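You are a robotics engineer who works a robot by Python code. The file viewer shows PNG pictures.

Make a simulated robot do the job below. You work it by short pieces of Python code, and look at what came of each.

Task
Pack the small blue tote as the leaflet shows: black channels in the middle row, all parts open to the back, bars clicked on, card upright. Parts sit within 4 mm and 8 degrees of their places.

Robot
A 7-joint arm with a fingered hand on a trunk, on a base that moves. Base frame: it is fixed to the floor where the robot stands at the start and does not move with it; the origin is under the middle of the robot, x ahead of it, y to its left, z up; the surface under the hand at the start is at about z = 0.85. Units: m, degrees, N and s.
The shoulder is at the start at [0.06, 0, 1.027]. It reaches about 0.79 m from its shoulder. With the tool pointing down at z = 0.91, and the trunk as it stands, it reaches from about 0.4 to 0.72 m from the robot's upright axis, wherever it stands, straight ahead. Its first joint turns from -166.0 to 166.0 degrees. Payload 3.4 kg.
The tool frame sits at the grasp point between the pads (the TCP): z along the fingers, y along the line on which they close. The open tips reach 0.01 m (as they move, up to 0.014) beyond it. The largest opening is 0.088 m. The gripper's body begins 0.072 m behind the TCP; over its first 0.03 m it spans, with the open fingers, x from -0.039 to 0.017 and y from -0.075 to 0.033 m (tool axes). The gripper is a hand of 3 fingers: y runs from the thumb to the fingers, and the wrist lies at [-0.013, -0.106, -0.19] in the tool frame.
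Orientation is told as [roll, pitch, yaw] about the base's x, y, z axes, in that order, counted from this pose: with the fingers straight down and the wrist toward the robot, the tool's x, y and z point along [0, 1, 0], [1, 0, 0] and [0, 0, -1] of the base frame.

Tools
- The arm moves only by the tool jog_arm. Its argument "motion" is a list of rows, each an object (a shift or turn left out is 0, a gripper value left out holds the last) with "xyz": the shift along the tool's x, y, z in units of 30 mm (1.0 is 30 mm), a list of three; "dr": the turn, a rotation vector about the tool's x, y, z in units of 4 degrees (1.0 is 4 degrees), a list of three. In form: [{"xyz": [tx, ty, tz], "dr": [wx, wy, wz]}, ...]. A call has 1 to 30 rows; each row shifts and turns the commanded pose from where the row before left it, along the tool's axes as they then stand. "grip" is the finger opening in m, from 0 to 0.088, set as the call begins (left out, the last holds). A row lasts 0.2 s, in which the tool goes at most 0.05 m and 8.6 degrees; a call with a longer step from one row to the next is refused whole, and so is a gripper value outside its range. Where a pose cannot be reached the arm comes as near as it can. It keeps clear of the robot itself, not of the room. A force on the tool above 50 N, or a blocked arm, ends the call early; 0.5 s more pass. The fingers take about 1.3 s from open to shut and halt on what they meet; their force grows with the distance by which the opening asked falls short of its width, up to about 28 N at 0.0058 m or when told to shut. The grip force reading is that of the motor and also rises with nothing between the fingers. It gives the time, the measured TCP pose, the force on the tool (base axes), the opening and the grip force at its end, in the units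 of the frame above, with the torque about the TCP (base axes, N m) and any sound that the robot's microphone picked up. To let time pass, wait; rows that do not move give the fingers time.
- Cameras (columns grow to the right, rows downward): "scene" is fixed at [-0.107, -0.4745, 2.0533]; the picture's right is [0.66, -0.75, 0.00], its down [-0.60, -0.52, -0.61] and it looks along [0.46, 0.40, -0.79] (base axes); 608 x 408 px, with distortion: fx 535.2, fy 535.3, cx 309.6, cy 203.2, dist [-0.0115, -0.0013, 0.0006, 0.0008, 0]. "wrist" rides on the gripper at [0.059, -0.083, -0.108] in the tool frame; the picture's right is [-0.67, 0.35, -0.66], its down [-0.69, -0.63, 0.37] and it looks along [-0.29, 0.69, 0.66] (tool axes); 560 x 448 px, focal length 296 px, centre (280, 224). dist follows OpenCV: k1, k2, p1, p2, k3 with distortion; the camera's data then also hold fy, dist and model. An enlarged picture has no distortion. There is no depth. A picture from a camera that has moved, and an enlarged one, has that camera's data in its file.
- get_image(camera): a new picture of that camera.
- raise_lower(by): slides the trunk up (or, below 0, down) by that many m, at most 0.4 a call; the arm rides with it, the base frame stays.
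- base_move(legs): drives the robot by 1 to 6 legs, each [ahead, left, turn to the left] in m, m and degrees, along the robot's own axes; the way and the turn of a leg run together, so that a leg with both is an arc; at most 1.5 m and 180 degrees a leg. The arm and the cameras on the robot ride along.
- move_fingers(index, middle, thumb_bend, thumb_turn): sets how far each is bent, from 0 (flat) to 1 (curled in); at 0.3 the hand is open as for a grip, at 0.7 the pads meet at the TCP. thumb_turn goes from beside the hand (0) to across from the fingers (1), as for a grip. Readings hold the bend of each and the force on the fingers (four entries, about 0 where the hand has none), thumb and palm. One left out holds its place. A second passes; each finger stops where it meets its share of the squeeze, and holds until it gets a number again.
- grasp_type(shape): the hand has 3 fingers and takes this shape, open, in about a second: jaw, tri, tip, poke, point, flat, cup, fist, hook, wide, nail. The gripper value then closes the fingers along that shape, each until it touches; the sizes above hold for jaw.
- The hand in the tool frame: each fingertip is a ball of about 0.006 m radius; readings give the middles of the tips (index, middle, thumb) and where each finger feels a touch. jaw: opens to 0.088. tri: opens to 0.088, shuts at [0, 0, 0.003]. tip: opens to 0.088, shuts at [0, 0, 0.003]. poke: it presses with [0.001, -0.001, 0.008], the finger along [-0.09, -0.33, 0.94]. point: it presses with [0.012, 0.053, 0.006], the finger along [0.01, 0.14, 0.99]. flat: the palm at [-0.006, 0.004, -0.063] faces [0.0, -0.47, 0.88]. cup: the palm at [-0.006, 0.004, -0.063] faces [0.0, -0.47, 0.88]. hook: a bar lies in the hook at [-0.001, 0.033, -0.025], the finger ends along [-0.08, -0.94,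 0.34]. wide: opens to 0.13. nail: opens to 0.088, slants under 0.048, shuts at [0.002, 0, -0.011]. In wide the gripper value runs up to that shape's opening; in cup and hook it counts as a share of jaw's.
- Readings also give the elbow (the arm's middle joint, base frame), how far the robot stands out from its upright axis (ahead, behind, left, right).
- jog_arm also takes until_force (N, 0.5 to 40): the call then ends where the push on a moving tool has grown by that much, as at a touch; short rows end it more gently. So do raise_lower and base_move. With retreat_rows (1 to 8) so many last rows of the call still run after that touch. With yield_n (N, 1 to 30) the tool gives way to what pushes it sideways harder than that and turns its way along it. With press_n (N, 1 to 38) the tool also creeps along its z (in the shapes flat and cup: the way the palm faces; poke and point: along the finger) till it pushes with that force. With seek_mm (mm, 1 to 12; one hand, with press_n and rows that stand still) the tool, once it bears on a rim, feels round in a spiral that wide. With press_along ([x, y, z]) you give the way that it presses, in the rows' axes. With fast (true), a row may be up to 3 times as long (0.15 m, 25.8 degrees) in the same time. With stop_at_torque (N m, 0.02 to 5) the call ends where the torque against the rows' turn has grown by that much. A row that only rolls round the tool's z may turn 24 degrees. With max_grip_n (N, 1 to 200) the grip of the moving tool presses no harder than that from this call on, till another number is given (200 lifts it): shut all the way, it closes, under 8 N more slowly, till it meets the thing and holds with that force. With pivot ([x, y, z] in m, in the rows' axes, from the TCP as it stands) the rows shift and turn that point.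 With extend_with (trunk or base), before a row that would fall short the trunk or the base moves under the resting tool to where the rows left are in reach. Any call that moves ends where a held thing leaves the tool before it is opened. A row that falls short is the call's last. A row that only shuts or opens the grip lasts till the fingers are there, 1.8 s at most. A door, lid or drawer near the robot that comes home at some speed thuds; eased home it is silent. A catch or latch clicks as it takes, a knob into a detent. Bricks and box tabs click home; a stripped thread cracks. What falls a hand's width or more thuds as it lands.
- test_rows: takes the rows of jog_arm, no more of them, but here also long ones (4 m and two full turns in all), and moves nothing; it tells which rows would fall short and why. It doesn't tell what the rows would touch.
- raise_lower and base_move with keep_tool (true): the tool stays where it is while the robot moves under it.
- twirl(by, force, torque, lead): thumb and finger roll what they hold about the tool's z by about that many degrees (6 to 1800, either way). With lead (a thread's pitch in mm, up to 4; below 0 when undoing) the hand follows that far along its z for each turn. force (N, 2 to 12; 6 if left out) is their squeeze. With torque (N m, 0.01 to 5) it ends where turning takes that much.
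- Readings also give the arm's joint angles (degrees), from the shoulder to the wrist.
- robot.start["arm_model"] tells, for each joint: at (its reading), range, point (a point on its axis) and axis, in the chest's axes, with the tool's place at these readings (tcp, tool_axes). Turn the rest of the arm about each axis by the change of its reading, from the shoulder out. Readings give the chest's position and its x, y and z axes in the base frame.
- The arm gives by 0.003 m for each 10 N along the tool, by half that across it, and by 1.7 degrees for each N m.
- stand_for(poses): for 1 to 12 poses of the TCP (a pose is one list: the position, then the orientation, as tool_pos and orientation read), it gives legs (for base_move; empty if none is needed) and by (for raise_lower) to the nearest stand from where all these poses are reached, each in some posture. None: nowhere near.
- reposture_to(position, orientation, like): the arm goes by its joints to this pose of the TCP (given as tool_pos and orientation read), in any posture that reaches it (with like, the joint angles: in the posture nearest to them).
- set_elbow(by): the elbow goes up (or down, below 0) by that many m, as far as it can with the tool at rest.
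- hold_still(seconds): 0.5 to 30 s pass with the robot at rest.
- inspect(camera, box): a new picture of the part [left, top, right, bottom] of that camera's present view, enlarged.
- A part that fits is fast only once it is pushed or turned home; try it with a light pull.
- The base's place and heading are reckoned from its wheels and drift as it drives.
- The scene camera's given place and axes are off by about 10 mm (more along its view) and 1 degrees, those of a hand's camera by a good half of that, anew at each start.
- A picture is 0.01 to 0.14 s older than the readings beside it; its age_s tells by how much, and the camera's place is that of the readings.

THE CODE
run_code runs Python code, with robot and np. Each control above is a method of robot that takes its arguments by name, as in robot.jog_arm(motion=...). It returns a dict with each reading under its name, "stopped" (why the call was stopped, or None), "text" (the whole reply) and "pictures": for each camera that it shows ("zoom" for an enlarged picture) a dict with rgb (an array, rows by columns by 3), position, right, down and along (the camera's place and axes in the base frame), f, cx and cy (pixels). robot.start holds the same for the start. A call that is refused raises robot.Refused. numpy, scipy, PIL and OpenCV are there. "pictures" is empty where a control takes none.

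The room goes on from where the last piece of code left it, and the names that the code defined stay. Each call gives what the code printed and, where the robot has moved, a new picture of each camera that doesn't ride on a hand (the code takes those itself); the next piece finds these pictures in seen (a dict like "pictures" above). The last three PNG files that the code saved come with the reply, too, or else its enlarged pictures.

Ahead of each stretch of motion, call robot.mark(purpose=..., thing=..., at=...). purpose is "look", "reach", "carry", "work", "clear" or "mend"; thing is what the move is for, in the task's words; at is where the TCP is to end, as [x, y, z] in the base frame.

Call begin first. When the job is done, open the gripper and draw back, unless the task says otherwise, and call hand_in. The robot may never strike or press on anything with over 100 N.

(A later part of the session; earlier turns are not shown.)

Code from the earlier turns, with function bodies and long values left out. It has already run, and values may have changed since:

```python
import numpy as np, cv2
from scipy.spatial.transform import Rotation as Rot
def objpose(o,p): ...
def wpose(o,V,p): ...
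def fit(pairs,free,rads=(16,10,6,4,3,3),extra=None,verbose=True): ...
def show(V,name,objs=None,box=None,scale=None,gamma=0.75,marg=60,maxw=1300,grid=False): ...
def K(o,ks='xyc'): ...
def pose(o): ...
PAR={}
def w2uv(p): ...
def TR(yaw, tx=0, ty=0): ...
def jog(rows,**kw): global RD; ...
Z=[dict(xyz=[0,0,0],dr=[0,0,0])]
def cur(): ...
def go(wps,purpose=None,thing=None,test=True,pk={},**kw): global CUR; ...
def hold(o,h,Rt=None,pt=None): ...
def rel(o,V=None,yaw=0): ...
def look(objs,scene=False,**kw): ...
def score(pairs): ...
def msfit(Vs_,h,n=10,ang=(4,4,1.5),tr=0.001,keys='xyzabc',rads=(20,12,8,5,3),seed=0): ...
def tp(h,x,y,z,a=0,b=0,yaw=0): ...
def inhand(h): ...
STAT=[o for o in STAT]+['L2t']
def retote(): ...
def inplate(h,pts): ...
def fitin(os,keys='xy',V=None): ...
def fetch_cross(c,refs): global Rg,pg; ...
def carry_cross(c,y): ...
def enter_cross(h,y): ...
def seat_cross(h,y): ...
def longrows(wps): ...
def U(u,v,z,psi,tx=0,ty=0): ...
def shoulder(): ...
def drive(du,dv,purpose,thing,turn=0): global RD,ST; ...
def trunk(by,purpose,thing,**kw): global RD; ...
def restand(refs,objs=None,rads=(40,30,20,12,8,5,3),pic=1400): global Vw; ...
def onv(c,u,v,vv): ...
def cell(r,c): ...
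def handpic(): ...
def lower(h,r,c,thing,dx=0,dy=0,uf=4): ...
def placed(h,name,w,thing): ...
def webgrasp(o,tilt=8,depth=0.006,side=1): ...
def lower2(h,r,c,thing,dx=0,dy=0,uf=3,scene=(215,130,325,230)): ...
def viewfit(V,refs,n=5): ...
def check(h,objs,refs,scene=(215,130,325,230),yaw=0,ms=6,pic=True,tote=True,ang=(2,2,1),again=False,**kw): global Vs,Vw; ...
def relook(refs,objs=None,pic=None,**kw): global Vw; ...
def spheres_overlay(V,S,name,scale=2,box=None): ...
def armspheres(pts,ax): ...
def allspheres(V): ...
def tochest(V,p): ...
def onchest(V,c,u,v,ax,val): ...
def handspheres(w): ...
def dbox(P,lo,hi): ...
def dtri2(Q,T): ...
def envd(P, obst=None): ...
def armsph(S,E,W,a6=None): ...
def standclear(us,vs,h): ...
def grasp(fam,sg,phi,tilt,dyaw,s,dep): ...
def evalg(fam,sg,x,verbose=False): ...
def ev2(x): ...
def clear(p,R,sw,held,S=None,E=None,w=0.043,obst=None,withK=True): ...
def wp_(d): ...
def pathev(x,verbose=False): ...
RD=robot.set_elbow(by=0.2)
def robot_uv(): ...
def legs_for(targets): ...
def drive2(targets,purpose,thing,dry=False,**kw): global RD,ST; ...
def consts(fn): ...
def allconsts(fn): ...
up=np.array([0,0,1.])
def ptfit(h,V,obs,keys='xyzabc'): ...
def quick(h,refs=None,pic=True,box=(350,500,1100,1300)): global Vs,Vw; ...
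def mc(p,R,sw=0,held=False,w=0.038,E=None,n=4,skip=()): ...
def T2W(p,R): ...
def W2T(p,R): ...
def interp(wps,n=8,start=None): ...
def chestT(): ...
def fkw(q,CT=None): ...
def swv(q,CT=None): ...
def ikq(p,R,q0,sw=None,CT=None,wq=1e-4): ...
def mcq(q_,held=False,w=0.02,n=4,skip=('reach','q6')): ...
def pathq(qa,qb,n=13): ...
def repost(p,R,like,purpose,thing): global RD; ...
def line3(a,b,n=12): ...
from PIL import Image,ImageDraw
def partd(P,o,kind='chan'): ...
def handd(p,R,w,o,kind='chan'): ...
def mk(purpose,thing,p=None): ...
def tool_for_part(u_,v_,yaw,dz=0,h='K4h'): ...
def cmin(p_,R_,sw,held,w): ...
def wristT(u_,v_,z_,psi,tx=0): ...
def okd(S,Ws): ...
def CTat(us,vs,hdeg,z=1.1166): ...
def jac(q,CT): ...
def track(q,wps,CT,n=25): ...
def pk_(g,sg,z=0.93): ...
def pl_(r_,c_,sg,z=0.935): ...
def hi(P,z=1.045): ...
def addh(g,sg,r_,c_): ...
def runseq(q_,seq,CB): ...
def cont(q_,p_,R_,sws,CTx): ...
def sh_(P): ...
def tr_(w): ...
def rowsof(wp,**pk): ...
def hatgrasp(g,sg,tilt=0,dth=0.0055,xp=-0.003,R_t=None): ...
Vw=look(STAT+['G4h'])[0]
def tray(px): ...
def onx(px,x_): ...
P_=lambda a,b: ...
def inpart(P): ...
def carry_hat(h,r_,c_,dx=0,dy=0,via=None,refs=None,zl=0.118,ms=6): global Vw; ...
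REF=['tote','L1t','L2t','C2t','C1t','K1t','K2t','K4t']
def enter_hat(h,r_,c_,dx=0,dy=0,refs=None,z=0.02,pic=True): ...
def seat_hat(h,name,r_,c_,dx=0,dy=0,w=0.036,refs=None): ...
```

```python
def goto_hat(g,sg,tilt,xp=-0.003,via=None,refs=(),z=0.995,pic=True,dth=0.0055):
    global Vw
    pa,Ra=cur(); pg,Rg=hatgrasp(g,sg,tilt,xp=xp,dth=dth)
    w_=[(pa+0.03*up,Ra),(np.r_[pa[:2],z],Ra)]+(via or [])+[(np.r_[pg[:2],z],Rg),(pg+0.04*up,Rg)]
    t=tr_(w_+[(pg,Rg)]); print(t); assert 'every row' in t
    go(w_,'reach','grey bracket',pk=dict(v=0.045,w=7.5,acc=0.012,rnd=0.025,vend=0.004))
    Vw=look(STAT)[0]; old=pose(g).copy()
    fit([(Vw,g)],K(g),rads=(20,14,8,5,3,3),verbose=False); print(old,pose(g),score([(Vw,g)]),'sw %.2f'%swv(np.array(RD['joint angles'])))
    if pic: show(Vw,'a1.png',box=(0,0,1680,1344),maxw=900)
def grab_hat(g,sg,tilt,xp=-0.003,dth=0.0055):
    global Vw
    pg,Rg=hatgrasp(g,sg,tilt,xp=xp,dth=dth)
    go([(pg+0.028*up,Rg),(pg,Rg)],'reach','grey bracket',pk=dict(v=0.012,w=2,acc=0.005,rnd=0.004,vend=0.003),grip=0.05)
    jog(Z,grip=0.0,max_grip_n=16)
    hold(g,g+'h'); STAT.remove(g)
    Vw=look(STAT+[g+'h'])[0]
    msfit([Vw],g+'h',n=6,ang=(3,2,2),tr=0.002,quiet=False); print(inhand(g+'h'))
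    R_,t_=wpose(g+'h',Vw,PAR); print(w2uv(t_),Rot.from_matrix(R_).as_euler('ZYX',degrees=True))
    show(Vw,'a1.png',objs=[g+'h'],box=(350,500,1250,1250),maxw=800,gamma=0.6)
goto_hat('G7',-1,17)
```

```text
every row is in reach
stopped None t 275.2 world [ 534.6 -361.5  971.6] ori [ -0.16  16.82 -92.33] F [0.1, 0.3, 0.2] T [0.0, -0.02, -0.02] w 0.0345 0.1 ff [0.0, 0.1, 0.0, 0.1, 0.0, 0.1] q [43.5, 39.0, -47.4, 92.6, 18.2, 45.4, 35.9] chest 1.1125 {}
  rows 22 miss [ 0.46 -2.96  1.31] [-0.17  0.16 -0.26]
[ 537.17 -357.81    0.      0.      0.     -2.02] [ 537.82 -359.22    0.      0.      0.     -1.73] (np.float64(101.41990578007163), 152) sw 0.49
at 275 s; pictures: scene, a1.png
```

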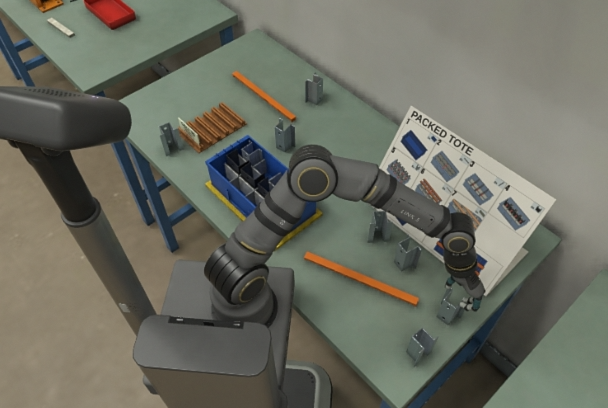

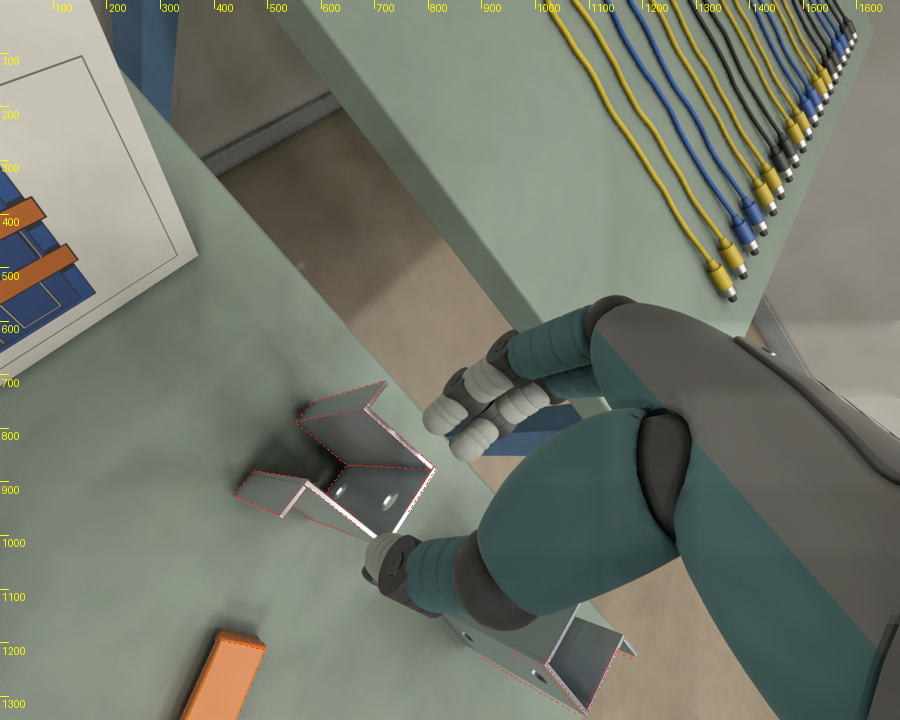

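```python
def hatgrasp(g,sg,tilt=0,dth=0.0055,xp=-0.003,R_t=None):
    Ro,to=R_t or objpose(g,PAR)
    yaw=np.degrees(np.arctan2(Ro[1,0],Ro[0,0]))
    Rg=TR(yaw+sg*90,tilt)
    hw=(PAR['hW']/2+0.004)/np.cos(np.radians(tilt))
    th=to+Ro@np.array([xp,-sg*(PAR['hW']/2+0.004),PAR['hH']-dth])
    return th-Rg@np.array([0,-hw-0.0012,0.003]),Rg
grab_hat('G7',-1,17)
```

```text
stopped None t 276.9 world [ 536.  -358.6  928.5] ori [  0.34  17.23 -91.63] F [0.0, -0.3, 0.8] T [0.04, 0.0, 0.02] w 0.0501 0.1 ff [0.1, 0.0, 0.0, 0.0, 0.0, 0.0] q [45.8, 42.8, -43.7, 94.6, 21.1, 39.5, 34.6] chest 1.1125 {}
  rows 6 miss [ 1.2   2.51 -1.76] [ 0.22 -0.33  0.  ]
stopped None t 278.4 world [ 535.9 -358.9  928.7] ori [  0.35  17.11 -91.66] F [0.4, 0.0, -0.1] T [-0.04, 0.0, 0.05] w 0.0299 16.0 ff [9.5, 4.8, 0.1, 0.0, 14.0, 0.1] q [45.7, 42.8, -43.8, 94.7, 21.1, 39.4, 34.7] chest 1.1125 {'mean force': [-0.08, -0.39, 0.03], 'touch': [[0.0047, 0.018, 0.0042], [-0.0088, 0.0177, 0.0041], [0.0006, -0.018, 0.0004]]}
msfit G7h [(98, 165), (120, 161), (72, 158), (42, 147), (120, 161), (120, 161)]
(array([ 3.48, 19.9 , 75.56]), array([-12.71, -11.86, -88.02]))
[ 0.5796 -0.2866  0.8506] [-3.1945 -0.6512  1.4203]
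at 278 s; pictures: scene, a1.png
```

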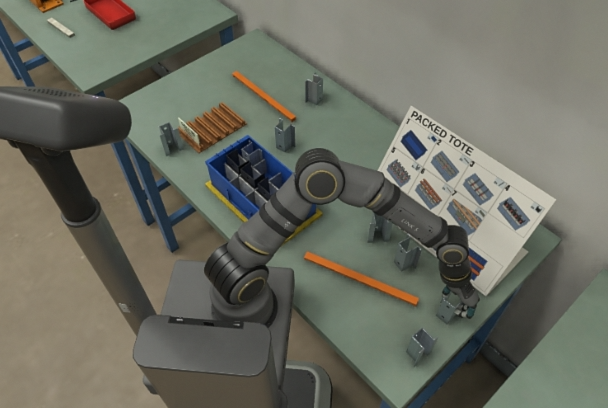

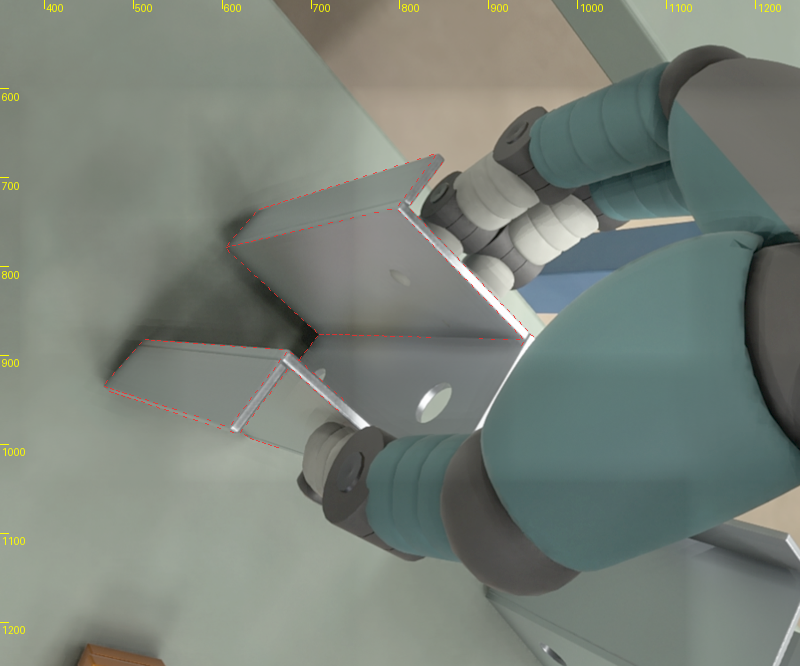

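```python
REF=['tote','L1t','L2t','C2t','C1t','K1t','K2t','K4t','G4t']
carry_hat('G7h',0,3,dy=-0.001)
```

```text
every row is in reach
stopped None t 284.0 world [ 466.9  335.4 1031.9] ori [ -0.32  15.47 -95.47] F [-0.6, 0.2, -0.9] T [-0.01, -0.03, -0.01] w 0.0292 16.0 ff [9.0, 5.2, 0.1, 0.0, 14.0, 0.1] q [-38.5, 33.9, -23.8, 77.6, 1.7, 89.3, 146.5] chest 1.1119 {'touch': [[0.0047, 0.0186, 0.0046], [-0.0085, 0.0171, 0.0041], [-0.0006, -0.0182, 0.0023]]}
  rows 25 miss [-3.24 -0.03 -0.45] [-0.25 -0.02  0.26]
corr [-0.8, 0.0, -0.0, -1.2, 0.4, 0.3] scores [('tote', 383, 430), ('L1t', 93, 102), ('L2t', 106, 134), ('G7h', 107, 173)] scene [7, 10]
in tote [-55.53 107.8  103.78] [4.85 2.07 1.31]
(array([ 1.17, 13.31, 77.09]), array([ -6.98,  -9.5 , -89.12])) target -49.0 103.1 sw 0.24
at 284 s; pictures: scene, a1.png
```

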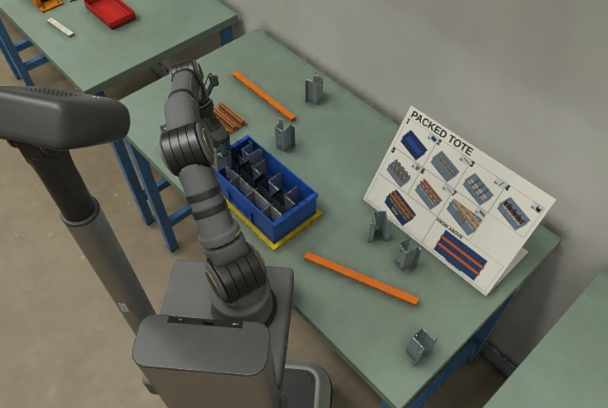

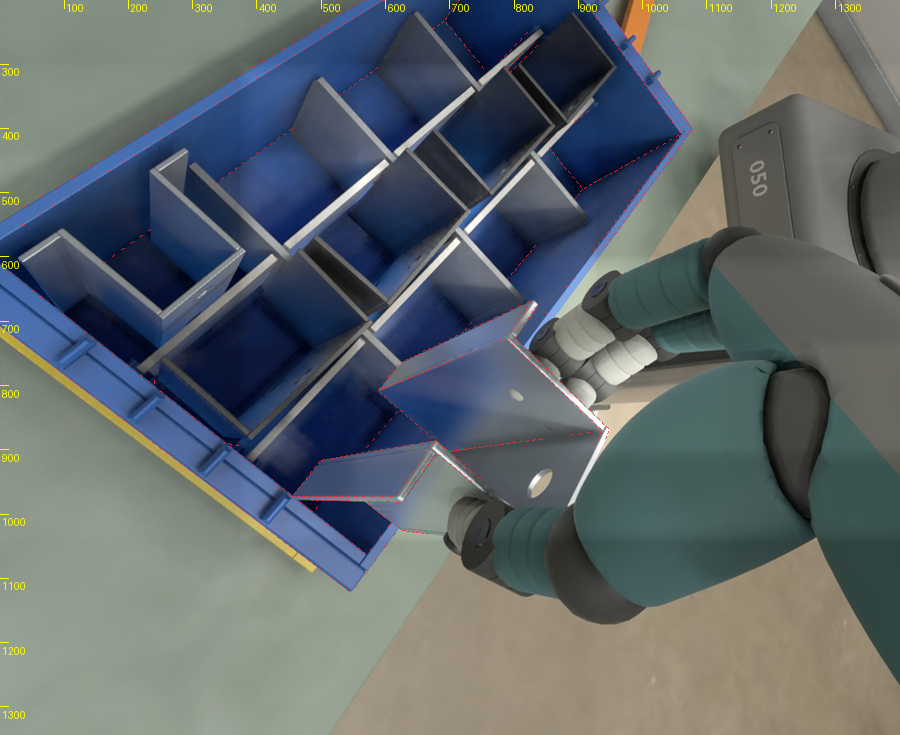

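```python
def thumbgap(h,dopen=0.0,dy=0.0):
    Rh,th=objpose(h,PAR); tip=np.array(RD['fingertips'][2]); tip[1]-=dopen
    ip=np.array([0,-0.0312+0.68*(tip[1]+0.0225),-0.0148])
    a=(tip-th)@Rh; b=(ip-th)@Rh; zr=0.0995-0.0053; out=[]
    for t_ in np.linspace(0,1,11):
        c_=a+(b-a)*t_; r=0.0062+0.0011*t_; dz=max(c_[2]-zr,0)
        if dz<r: out.append(abs(c_[1])+np.sqrt(r*r-dz*dz))
    print('tip',(a*1000).round(1),'knuckle',(b*1000).round(1),'gap to wall %.1f'%((0.1366-0.1031+dy-max(out))*1000))
thumbgap('G7h',0,0.001); thumbgap('G7h',0.003,0.001)
```

```text
tip [-4.  20.2 80.2] knuckle [-4.2 26.1 98.2] gap to wall 2.1
tip [-4.1 23.1 80.8] knuckle [-4.2 28.1 98.6] gap to wall 0.2
at 284 s; pictures: none, as the robot has not moved
```

```python
x,y=cell(0,3)
go([tp('G7h',x,y-0.0013,0.103)],'carry','grey bracket',pk=dict(v=0.005,w=2,acc=0.003,rnd=0.001,vend=0.003))
check('G7h',STAT,REF,ms=3,ang=(1,1,1),pic=False)
enter_hat('G7h',0,3,dy=-0.0013); thumbgap('G7h',0.003,0.0013)
```

```text
stopped None t 286.0 world [ 470.   334.  1031.6] ori [  1.72  10.49 -96.32] F [1.0, 0.1, -1.3] T [-0.01, 0.04, -0.01] w 0.0292 15.4 ff [8.9, 5.2, 0.1, 0.1, 14.1, 0.0] q [-39.0, 38.2, -24.4, 72.4, 0.0, 94.3, 148.6] chest 1.1119 {'touch': [[0.0047, 0.0179, 0.0043], [-0.0093, 0.017, 0.0046], [0.0003, -0.0178, 0.002]]}
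  rows 4 miss [ 0.28 -1.58  0.15] [-0.03 -0.04 -0.01]
corr [-0.7, 1.0, -0.7, -0.9, 1.9, -1.0] scores [('tote', 373, 458), ('L1t', 91, 99), ('L2t', 111, 131), ('G7h', 127, 174)] scene [12, 21]
in tote [-49.66 101.23 102.73] [-0.05  0.34 -0.18]
stopped None t 290.2 world [470.5 332.7 947.6] ori [  2.04  10.91 -96.23] F [0.2, -0.5, -1.4] T [-0.01, 0.01, 0.0] w 0.0292 16.0 ff [8.9, 5.2, 0.0, 0.1, 14.1, 0.0] q [-38.9, 44.4, -23.1, 78.6, 1.9, 82.0, 150.3] chest 1.1119 {'touch': [[0.0054, 0.0179, 0.0037], [-0.0089, 0.0171, 0.0041], [0.0005, -0.017, 0.002]]}
  rows 18 miss [ 0.95 -2.72 -0.47] [ 0.43 -0.12 -0.09]
corr [-0.7, 1.4, 0.1, -2.6, 1.6, -1.0] scores [('tote', 254, 352), ('L1t', 70, 79), ('L2t', 108, 141), ('G7h', 88, 145)] scene [5, 7]
in tote [-48.81 101.08  19.67] [ 0.47  0.13 -0.22]
(array([ 0.77, 12.79, 76.88]), array([ -6.5 ,  -9.62, -88.9 ])) target -49.0 103.1
tip [-4.3 23.  80.4] knuckle [-4.6 28.  98.2] gap to wall 0.4
at 290 s; pictures: scene, a1.png
```

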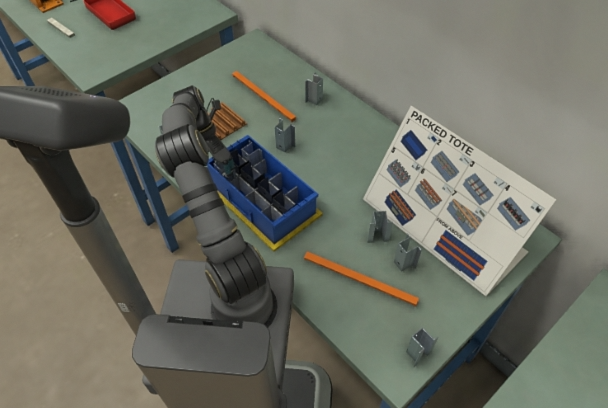

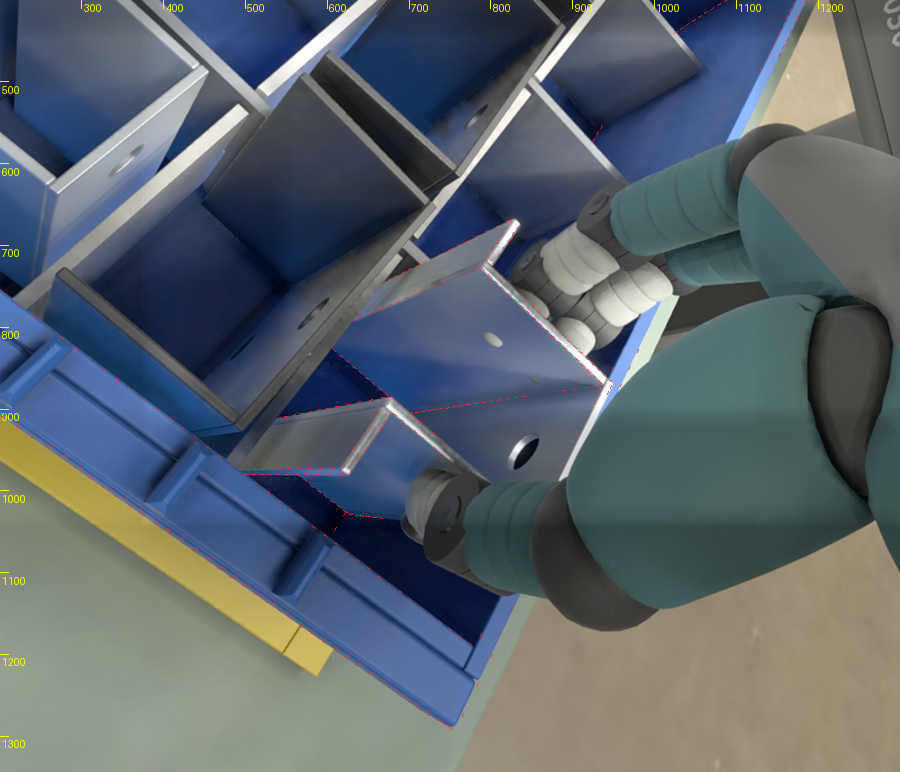

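```python
if seat_hat('G7h','G7t',0,3,dx=0.0008,dy=-0.001,w=0.0355):
    relook(REF,pic=None); fitin(['G7t'],'xyc'); show(Vw,'a1.png',objs=['tote','G7t'],box=(200,400,1300,1344),maxw=1000)
```

```text
stopped None t 291.8 world [470.  336.  933.1] ori [  2.06  10.13 -95.79] F [0.4, -0.2, -0.1] T [0.01, -0.03, 0.01] w 0.0292 15.7 ff [9.2, 5.3, 0.1, 0.0, 14.3, 0.0] q [-38.7, 46.9, -22.8, 77.4, 2.0, 81.2, 150.4] chest 1.1119 {'touch': [[0.0044, 0.018, 0.0042], [-0.0089, 0.0168, 0.0036], [0.0, -0.0169, 0.0019]]}
  rows 6 miss [-0.47  0.42  2.99] [-0.15  0.04  0.27]
corr [0.0, 0.3, -0.2, -1.6, 0.5, 0.2] scores [('tote', 231, 319), ('L1t', 62, 68), ('L2t', 106, 131), ('G7h', 75, 113)] scene [2, 3]
in tote [-48.23 101.96   4.67] [-0.33 -0.44  0.16]
stopped None t 292.6 world [470.5 335.3 932.5] ori [  2.07  10.14 -95.77] F [0.1, -0.7, 2.1] T [0.07, -0.04, 0.01] w 0.0343 0.0 ff [0.0, 0.1, 0.0, 0.1, 2.7, 0.0] q [-38.7, 46.9, -22.8, 77.6, 2.1, 81.0, 150.4] chest 1.1119 {'mean force': [0.24, -0.55, 1.62], 'touch': [None, None, [-0.0004, -0.0365, -0.0119]]}
corr [-0.5, 0.5, -0.6, -0.8, 0.6, -0.3] [('tote', 224, 309), ('L1t', 60, 66), ('L2t', 104, 132), ('C2t', 34, 80), ('C1t', 11, 37), ('K1t', 51, 121), ('K2t', 97, 190), ('K4t', 45, 86), ('G4t', 107, 199)]
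G7t [-48.31 102.19   5.3 ] [ 0.   -0.    0.04]
at 293 s; pictures: scene, a1.png
```

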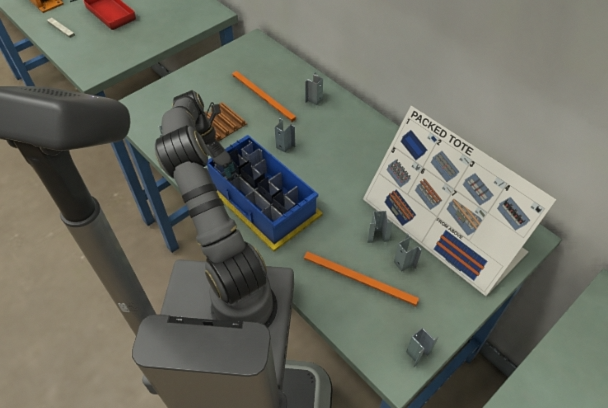

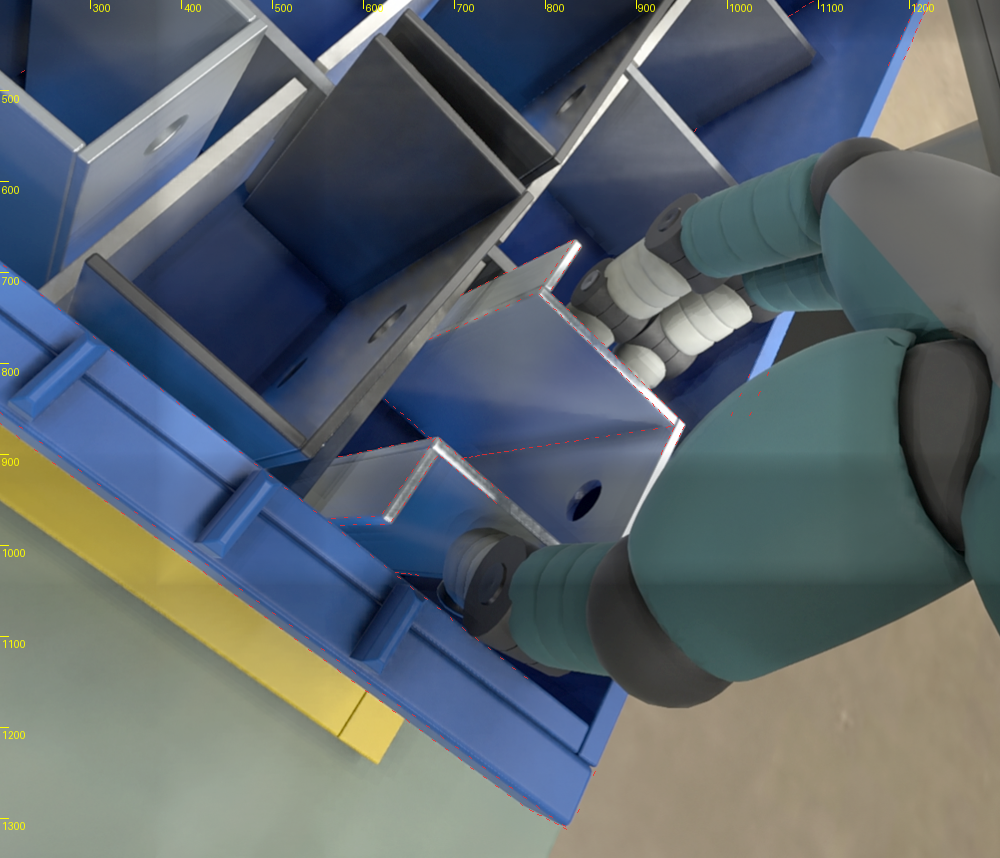

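```python
REF=['tote','L1t','L2t','C2t','C1t','K1t','K2t','K4t','G4t','G7t']
goto_hat('G6',-1,3,xp=-0.0015,dth=0.008)
```

```text
every row is in reach
stopped None t 297.5 world [ 590.3 -194.3  971.7] ori [  -0.09    3.35 -109.29] F [-0.6, 0.3, 0.0] T [0.02, 0.0, 0.03] w 0.0363 0.0 ff [0.0, 0.0, 0.0, 0.0, 0.0, 0.1] q [11.0, 35.1, -46.0, 100.9, -11.3, 55.5, 99.4] chest 1.1113 {}
  rows 19 miss [-0.42  0.73 -1.8 ] [ 0.36 -0.03 -0.01]
[ 592.63 -194.23    0.      0.      0.    -19.27] [ 593.29 -194.9     0.      0.      0.    -19.17] (np.float64(127.18296572878556), 168) sw 0.43
at 297 s; pictures: scene, a1.png
```

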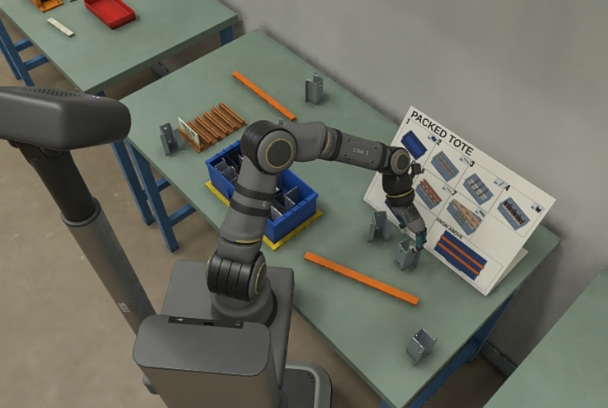

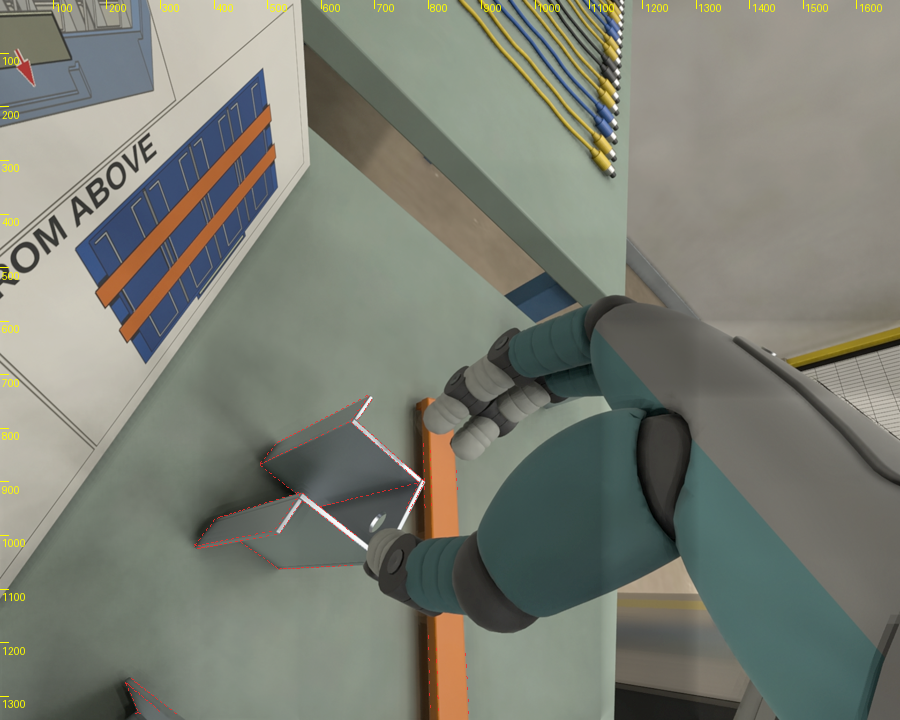

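```python
Vleaf6=Vw
grab_hat('G6',-1,3,xp=-0.0015,dth=0.008)
carry_hat('G6h',0,2,dx=0.0003)
```

```text
stopped None t 299.1 world [ 591.4 -196.4  930.5] ori [   0.23    3.12 -109.16] F [0.7, 0.0, -0.2] T [0.01, -0.02, -0.02] w 0.048 0.1 ff [0.0, 0.0, 0.0, 0.1, 0.0, 0.0] q [12.6, 40.5, -43.9, 101.9, -9.3, 49.8, 101.2] chest 1.1113 {}
  rows 6 miss [-0.  -0.7 -3. ] [ 0.04 -0.25 -0.  ]
stopped None t 300.9 world [ 591.4 -196.3  930.5] ori [   0.24    3.1  -109.15] F [0.0, -0.1, 0.2] T [-0.03, 0.02, 0.01] w 0.0284 16.1 ff [9.6, 5.3, 0.1, 0.0, 15.2, 0.1] q [12.5, 40.5, -44.0, 102.0, -9.3, 49.8, 101.2] chest 1.1113 {'mean force': [-0.13, 0.34, -0.07], 'touch': [[0.0055, 0.0161, 0.0027], [-0.0086, 0.0162, 0.0031], [0.0001, -0.018, 0.0018]]}
msfit G6h [(145, 188), (145, 188), (57, 194), (97, 183), (145, 188), (145, 188)]
(array([ 1.32,  2.22, 80.98]), array([ -1.98,  -2.21, -89.82]))
[ 0.6132 -0.1203  0.8496] [-19.3226  -0.0907   0.4341]
every row is in reach
stopped None t 306.0 world [ 465.3  269.  1036.6] ori [ -0.26   2.52 -96.86] F [0.7, -0.6, -2.2] T [-0.02, -0.02, 0.01] w 0.028 16.3 ff [10.1, 4.5, 0.0, 0.0, 14.8, 0.0] q [-40.2, 32.2, -27.6, 83.6, -4.6, 96.3, 145.3] chest 1.1128 {'touch': [[0.0044, 0.0157, 0.0033], [-0.0105, 0.0157, 0.0026], [0.0011, -0.0171, 0.0018]]}
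  rows 20 miss [1.73 1.38 1.42] [-0.11  0.43  0.06]
corr [-0.6, -0.1, -0.3, -0.9, 0.7, -2.4] scores [('tote', 252, 291), ('L1t', 106, 115), ('L2t', 135, 158), ('G6h', 148, 182)] scene [23, 37]
in tote [-49.73  36.01 105.06] [ 0.17  1.99 -1.57]
(array([-0.03,  1.47, 81.07]), array([ -0.48,  -3.07, -88.29])) target -49.0 34.2 sw 0.26
at 306 s; pictures: scene, a1.png
```

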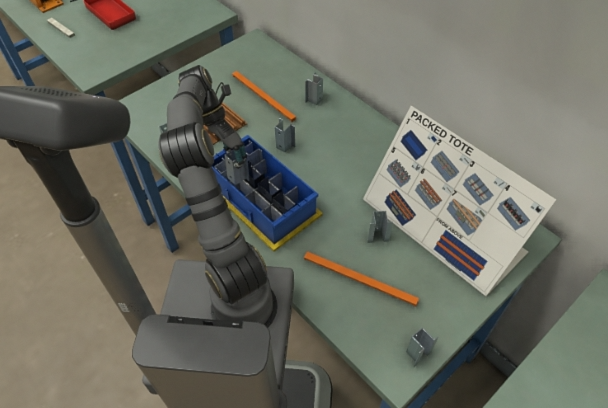

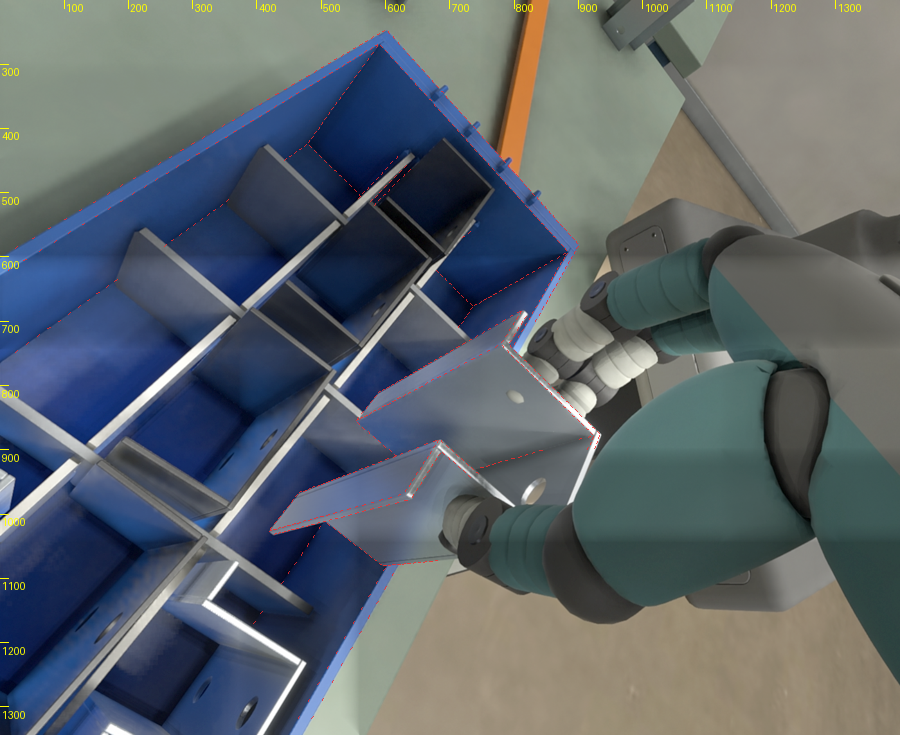

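```python
enter_hat('G6h',0,2,dx=0.0003,pic=False)
pos,ang=rel('G6h',Vw)
if RD['stopped'] is None and pos[2]<23 and seat_hat('G6h','G6t',0,2,dx=0.0003,w=0.038):
    relook(REF,pic=None); fitin(['G6t'],'xyc')
show(Vw,'a1.png',box=(200,400,1300,1344),maxw=900)
```

```text
stopped None t 310.2 world [463.1 266.2 950.8] ori [  1.88   2.18 -95.25] F [0.0, -0.6, -1.7] T [-0.01, -0.02, -0.02] w 0.0279 16.3 ff [9.6, 5.4, 0.0, 0.1, 15.0, 0.1] q [-40.9, 39.0, -26.0, 90.6, -3.7, 82.5, 148.6] chest 1.1128 {'touch': [[0.0052, 0.0152, 0.0032], [-0.0099, 0.0162, 0.0029], [0.0002, -0.0178, 0.0021]]}
  rows 19 miss [ 0.33 -1.27 -0.42] [-0.09 -0.18  0.09]
corr [-0.1, 0.9, 0.3, -1.1, 0.5, -1.6] scores [('tote', 205, 238), ('L1t', 80, 88), ('L2t', 132, 160), ('G6h', 97, 145)] scene [11, 16]
in tote [-48.98  34.03  19.8 ] [ 0.2  -0.1   1.48]
(array([-0.84,  1.1 , 81.13]), array([ -0.12,  -2.87, -89.77])) target -49.0 34.2
stopped stopped in row 6: the force on the tool changed by as much as was asked; the commanded pose now lies on the row's line, as far along as the tool got t 312.1 world [464.9 267.5 936.1] ori [  1.95   2.08 -96.71] F [-0.4, 0.3, -1.9] T [0.01, 0.01, 0.0] w 0.0281 15.8 ff [10.0, 5.5, 0.0, 0.1, 15.5, 0.0] q [-40.3, 41.3, -25.7, 89.9, -2.5, 81.4, 149.5] chest 1.1127 {'touch': [[0.0049, 0.0158, 0.0034], [-0.0089, 0.0159, 0.003], [0.0001, -0.0176, 0.0023]], 'stopped in row 6': "the force on the tool changed by as much as was asked; the commanded pose now lies on the row's line, as far along as the tool got"}
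  rows 6 miss [ 1.52 -0.15  2.8 ] [ 0.14 -0.21  0.11]
corr [-1.0, 0.2, 0.3, -0.3, 0.9, -1.1] scores [('tote', 188, 238), ('L1t', 50, 59), ('L2t', 146, 168), ('G6h', 83, 122)] scene [9, 11]
in tote [-48.26  34.17   5.07] [-0.02 -0.02  0.12]
stopped None t 313.4 world [465.  267.4 935.7] ori [  1.97   2.1  -96.7 ] F [0.3, -0.2, -0.1] T [-0.02, -0.01, -0.01] w 0.0374 0.1 ff [0.0, 0.1, 0.1, 0.0, 0.1, 0.0] q [-40.3, 41.4, -25.7, 89.9, -2.5, 81.3, 149.5] chest 1.1128 {'mean force': [-0.23, -0.06, 0.04]}
corr [-1.0, 0.2, 0.3, -0.3, 1.0, -1.1] [('tote', 187, 242), ('L1t', 50, 59), ('L2t', 145, 168), ('C2t', 22, 68), ('C1t', 10, 75), ('K1t', 96, 189), ('K2t', 77, 183), ('K4t', 50, 109), ('G4t', 4, 8), ('G7t', 24, 104)]
G6t [-48.14  34.35   5.3 ] [-0.    0.    0.24]
at 313 s; pictures: scene, a1.png
```

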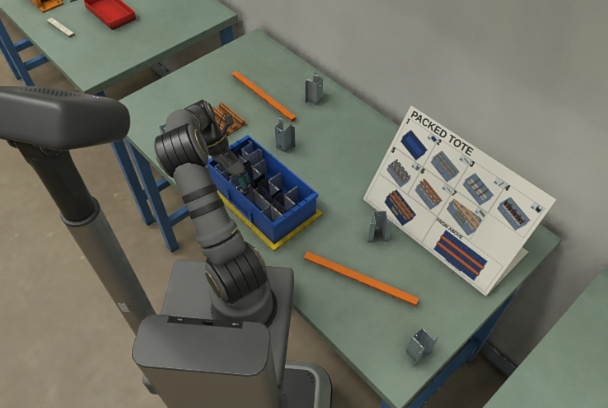

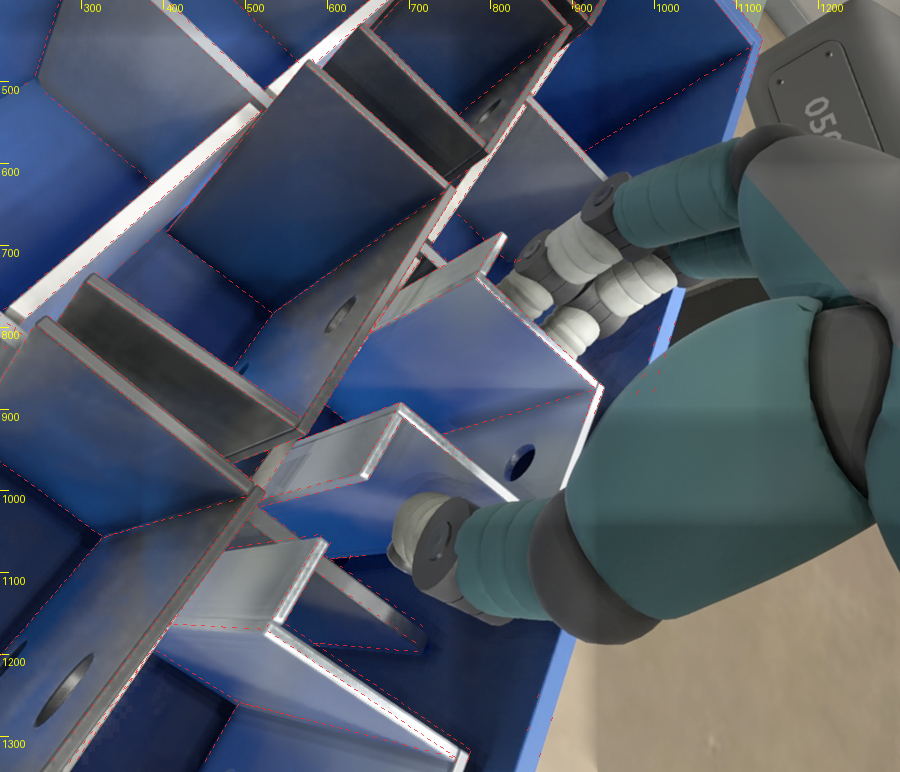

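```python
REF=['tote','L1t','L2t','C2t','K3t','K1t','K4t','G6t']
goto_hat('G5',1,19,xp=-0.0035,dth=0.005)
```

```text
every row is in reach
stopped None t 317.8 world [621.5 -90.4 969.4] ori [  0.15  19.19 -46.21] F [-0.2, -0.9, 0.6] T [0.0, -0.01, 0.04] w 0.0374 0.1 ff [0.1, 0.1, 0.1, 0.1, 0.0, 0.1] q [15.2, 22.9, -33.8, 108.3, 3.6, 37.8, 33.7] chest 1.1134 {}
  rows 16 miss [-0.06  1.02 -0.46] [ 0.24  0.03 -0.07]
[ 617.57  -92.27    0.      0.      0.   -136.19] [ 617.73  -92.69    0.      0.      0.   -136.05] (np.float64(94.5038891293654), 132) sw 0.22
at 318 s; pictures: scene, a1.png
```

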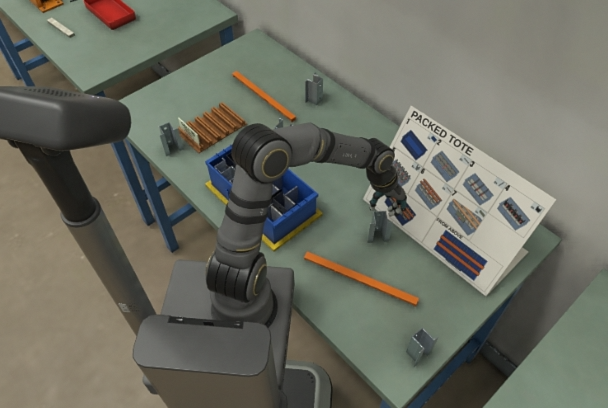

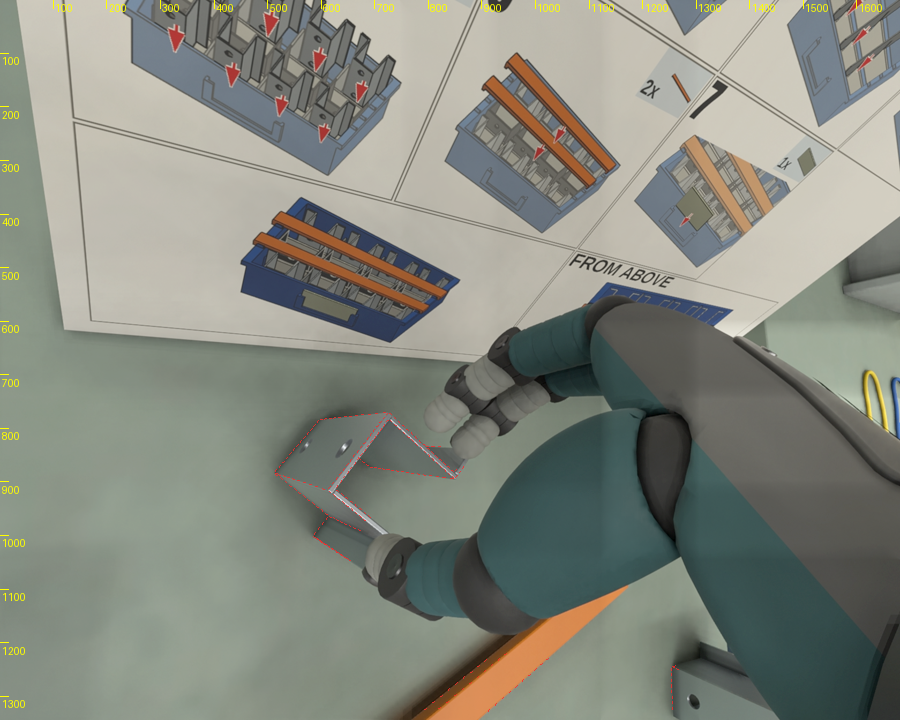

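```python
Vleaf5=Vw
def zoomw(box,name,cam='wrist',mx=1100):
    r=robot.inspect(camera=cam,box=[int(b) for b in box]); a=r['pictures']['zoom']['rgb']
    im=Image.fromarray((255*(a/255.)**0.8).astype(np.uint8)); s=mx/max(im.size); im.resize((int(im.size[0]*s),int(im.size[1]*s)),Image.LANCZOS).save(name); return r['pictures']['zoom']
zoomw((140,115,295,220),'a1.png'); zoomw((385,75,500,175),'a2.png'); zoomw((70,0,260,115),'a3.png');
```

```text
at 318 s; pictures: a1.png, a2.png, a3.png
```

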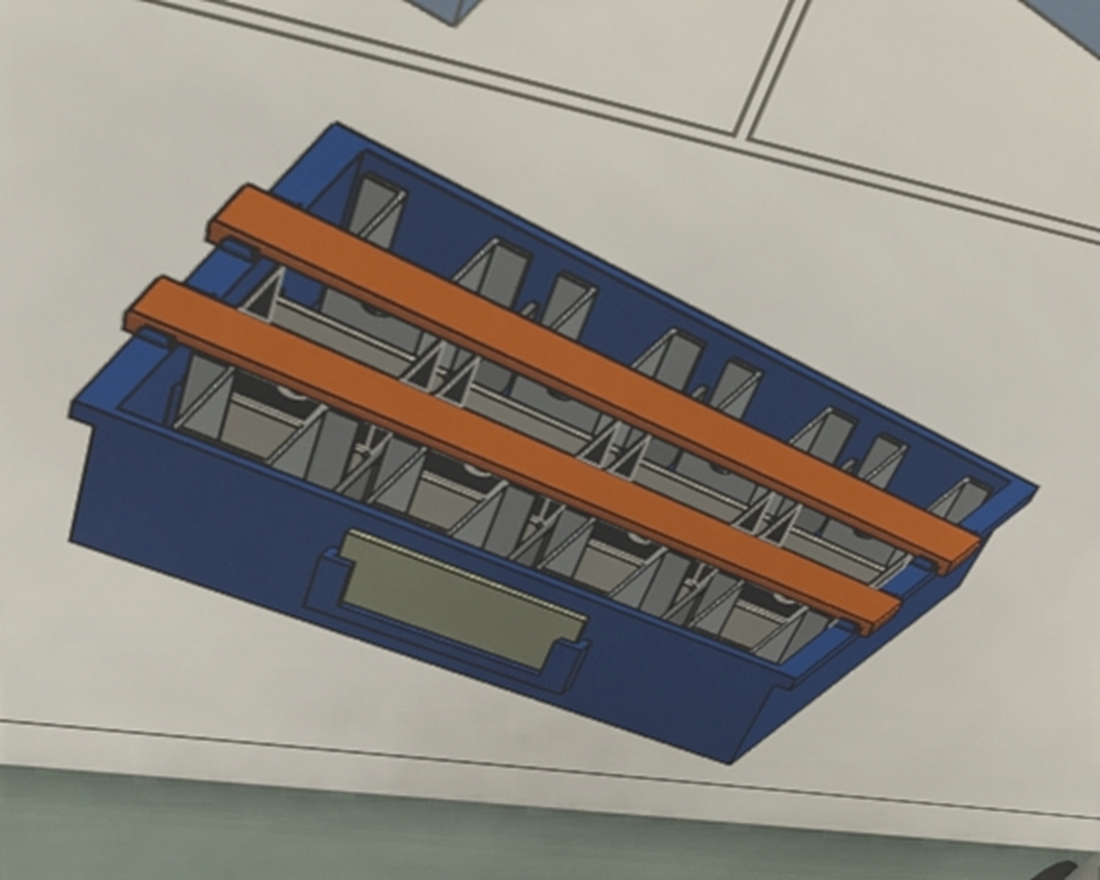

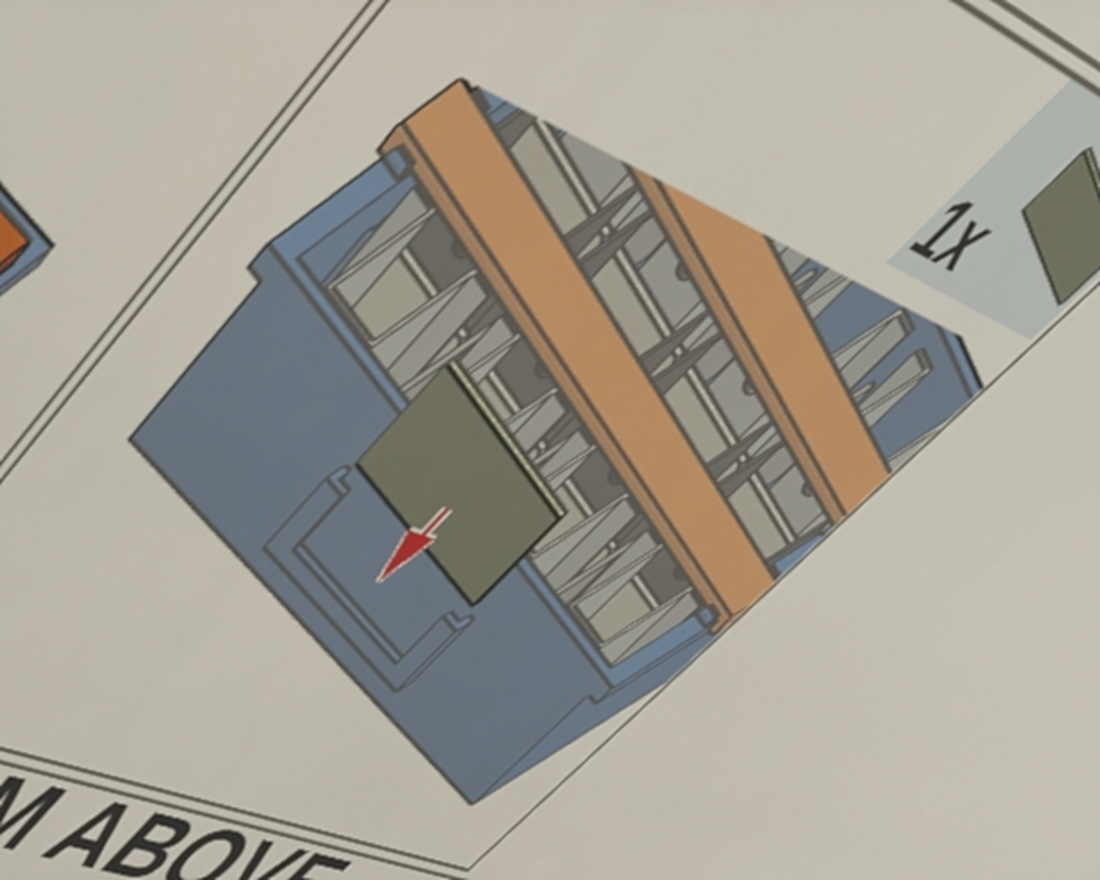

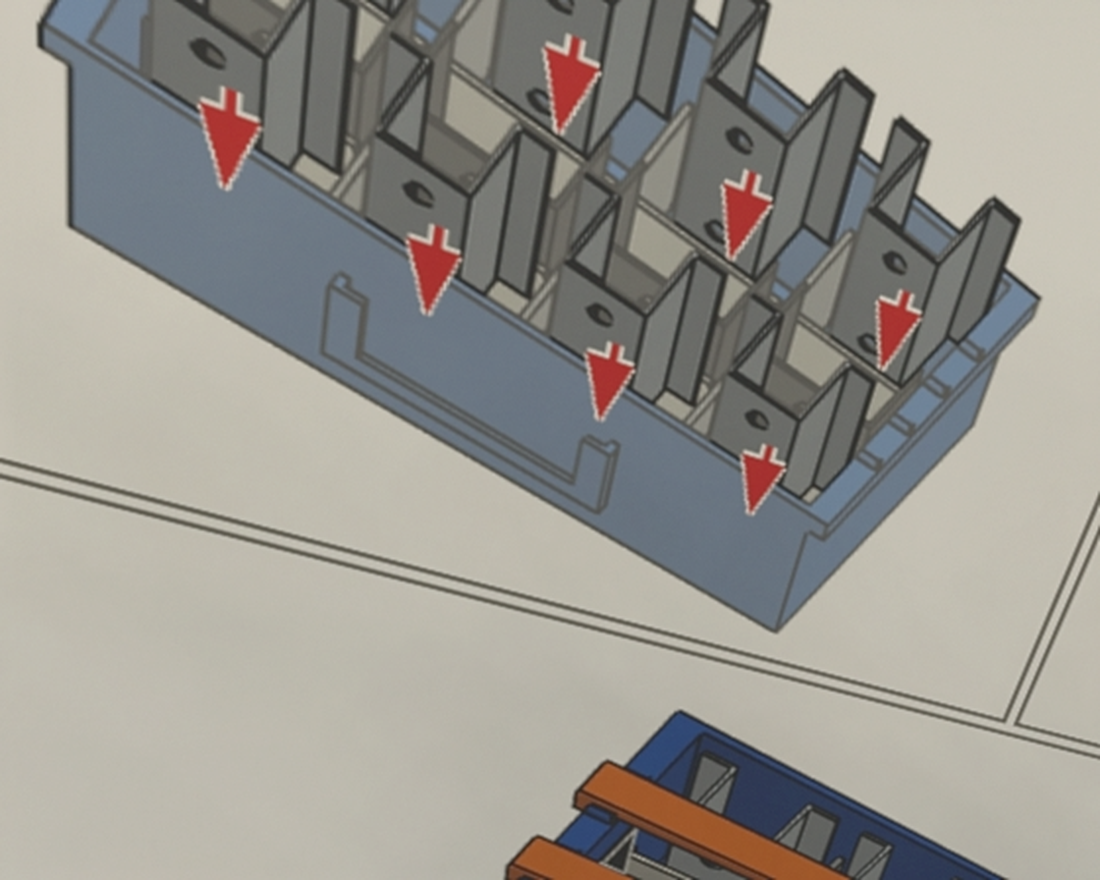

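```python
grab_hat('G5',1,19,xp=-0.0035,dth=0.005)
thumbgap('G5h')
carry_hat('G5h',2,0,dy=0.001)
thumbgap('G5h',0.003,0.001)
```

```text
stopped None t 319.3 world [621.4 -91.3 931.4] ori [  0.09  18.81 -46.36] F [-0.2, 0.1, -0.1] T [0.04, 0.0, 0.02] w 0.0482 0.0 ff [0.1, 0.0, 0.1, 0.0, 0.0, 0.1] q [16.9, 27.6, -31.8, 110.2, 6.1, 31.3, 32.9] chest 1.1134 {}
  rows 6 miss [-0.29  0.48  1.51] [-0.08 -0.19 -0.33]
stopped None t 320.9 world [621.5 -91.3 930.9] ori [  0.18  18.6  -46.2 ] F [1.1, 0.9, 0.8] T [-0.08, -0.09, 0.05] w 0.0305 15.9 ff [9.3, 6.0, 0.0, 0.0, 14.5, 0.0] q [16.8, 27.6, -31.8, 110.3, 5.9, 31.1, 33.0] chest 1.1134 {'mean force': [0.21, -0.18, 0.04], 'touch': [[0.0047, 0.0181, 0.004], [-0.0098, 0.0177, 0.0041], [0.0005, -0.0179, 0.0012]]}
msfit G5h [(113, 153), (113, 153), (87, 147), (56, 129), (113, 153), (113, 153)]
(array([-3.94, 22.66, 76.11]), array([-14.38,  13.39,  90.01]))
[ 0.6235 -0.0152  0.8516] [-136.9179   -0.5793   -0.9381]
tip [ -3.6 -19.   83.7] knuckle [ -2.3 -22.7 102.7] gap to wall 5.5
every row is in reach
stopped None t 326.2 world [ 541.   122.  1033.9] ori [ 1.05 17.88 84.19] F [0.5, 0.2, -1.8] T [0.02, -0.02, -0.01] w 0.0304 15.4 ff [9.2, 5.0, 0.0, 0.1, 14.1, 0.0] q [8.9, 8.1, -12.9, 110.8, 24.0, 57.8, -82.4] chest 1.1134 {'touch': [[0.005, 0.0176, 0.004], [-0.0089, 0.0176, 0.0041], [-0.0005, -0.0178, 0.0004]]}
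  rows 25 miss [-1.62 -0.89  0.23] [-0.22  0.28  0.27]
corr [0.2, 2.0, 0.2, 0.7, -1.1, 0.2] scores [('tote', 357, 400), ('L1t', 105, 148), ('L2t', 107, 117), ('G5h', 116, 158)] scene [52, 72]
in tote [  45.47 -106.35  103.83] [-3.51  1.34  0.6 ]
(array([-2.1 , 18.78, 78.01]), array([-10.89,  11.67,  89.78])) target 49.0 -103.7 sw 0.03
tip [ -2.4 -22.4  84.1] knuckle [ -2.7 -26.3 102.5] gap to wall 3.0
at 326 s; pictures: scene, a1.png
```

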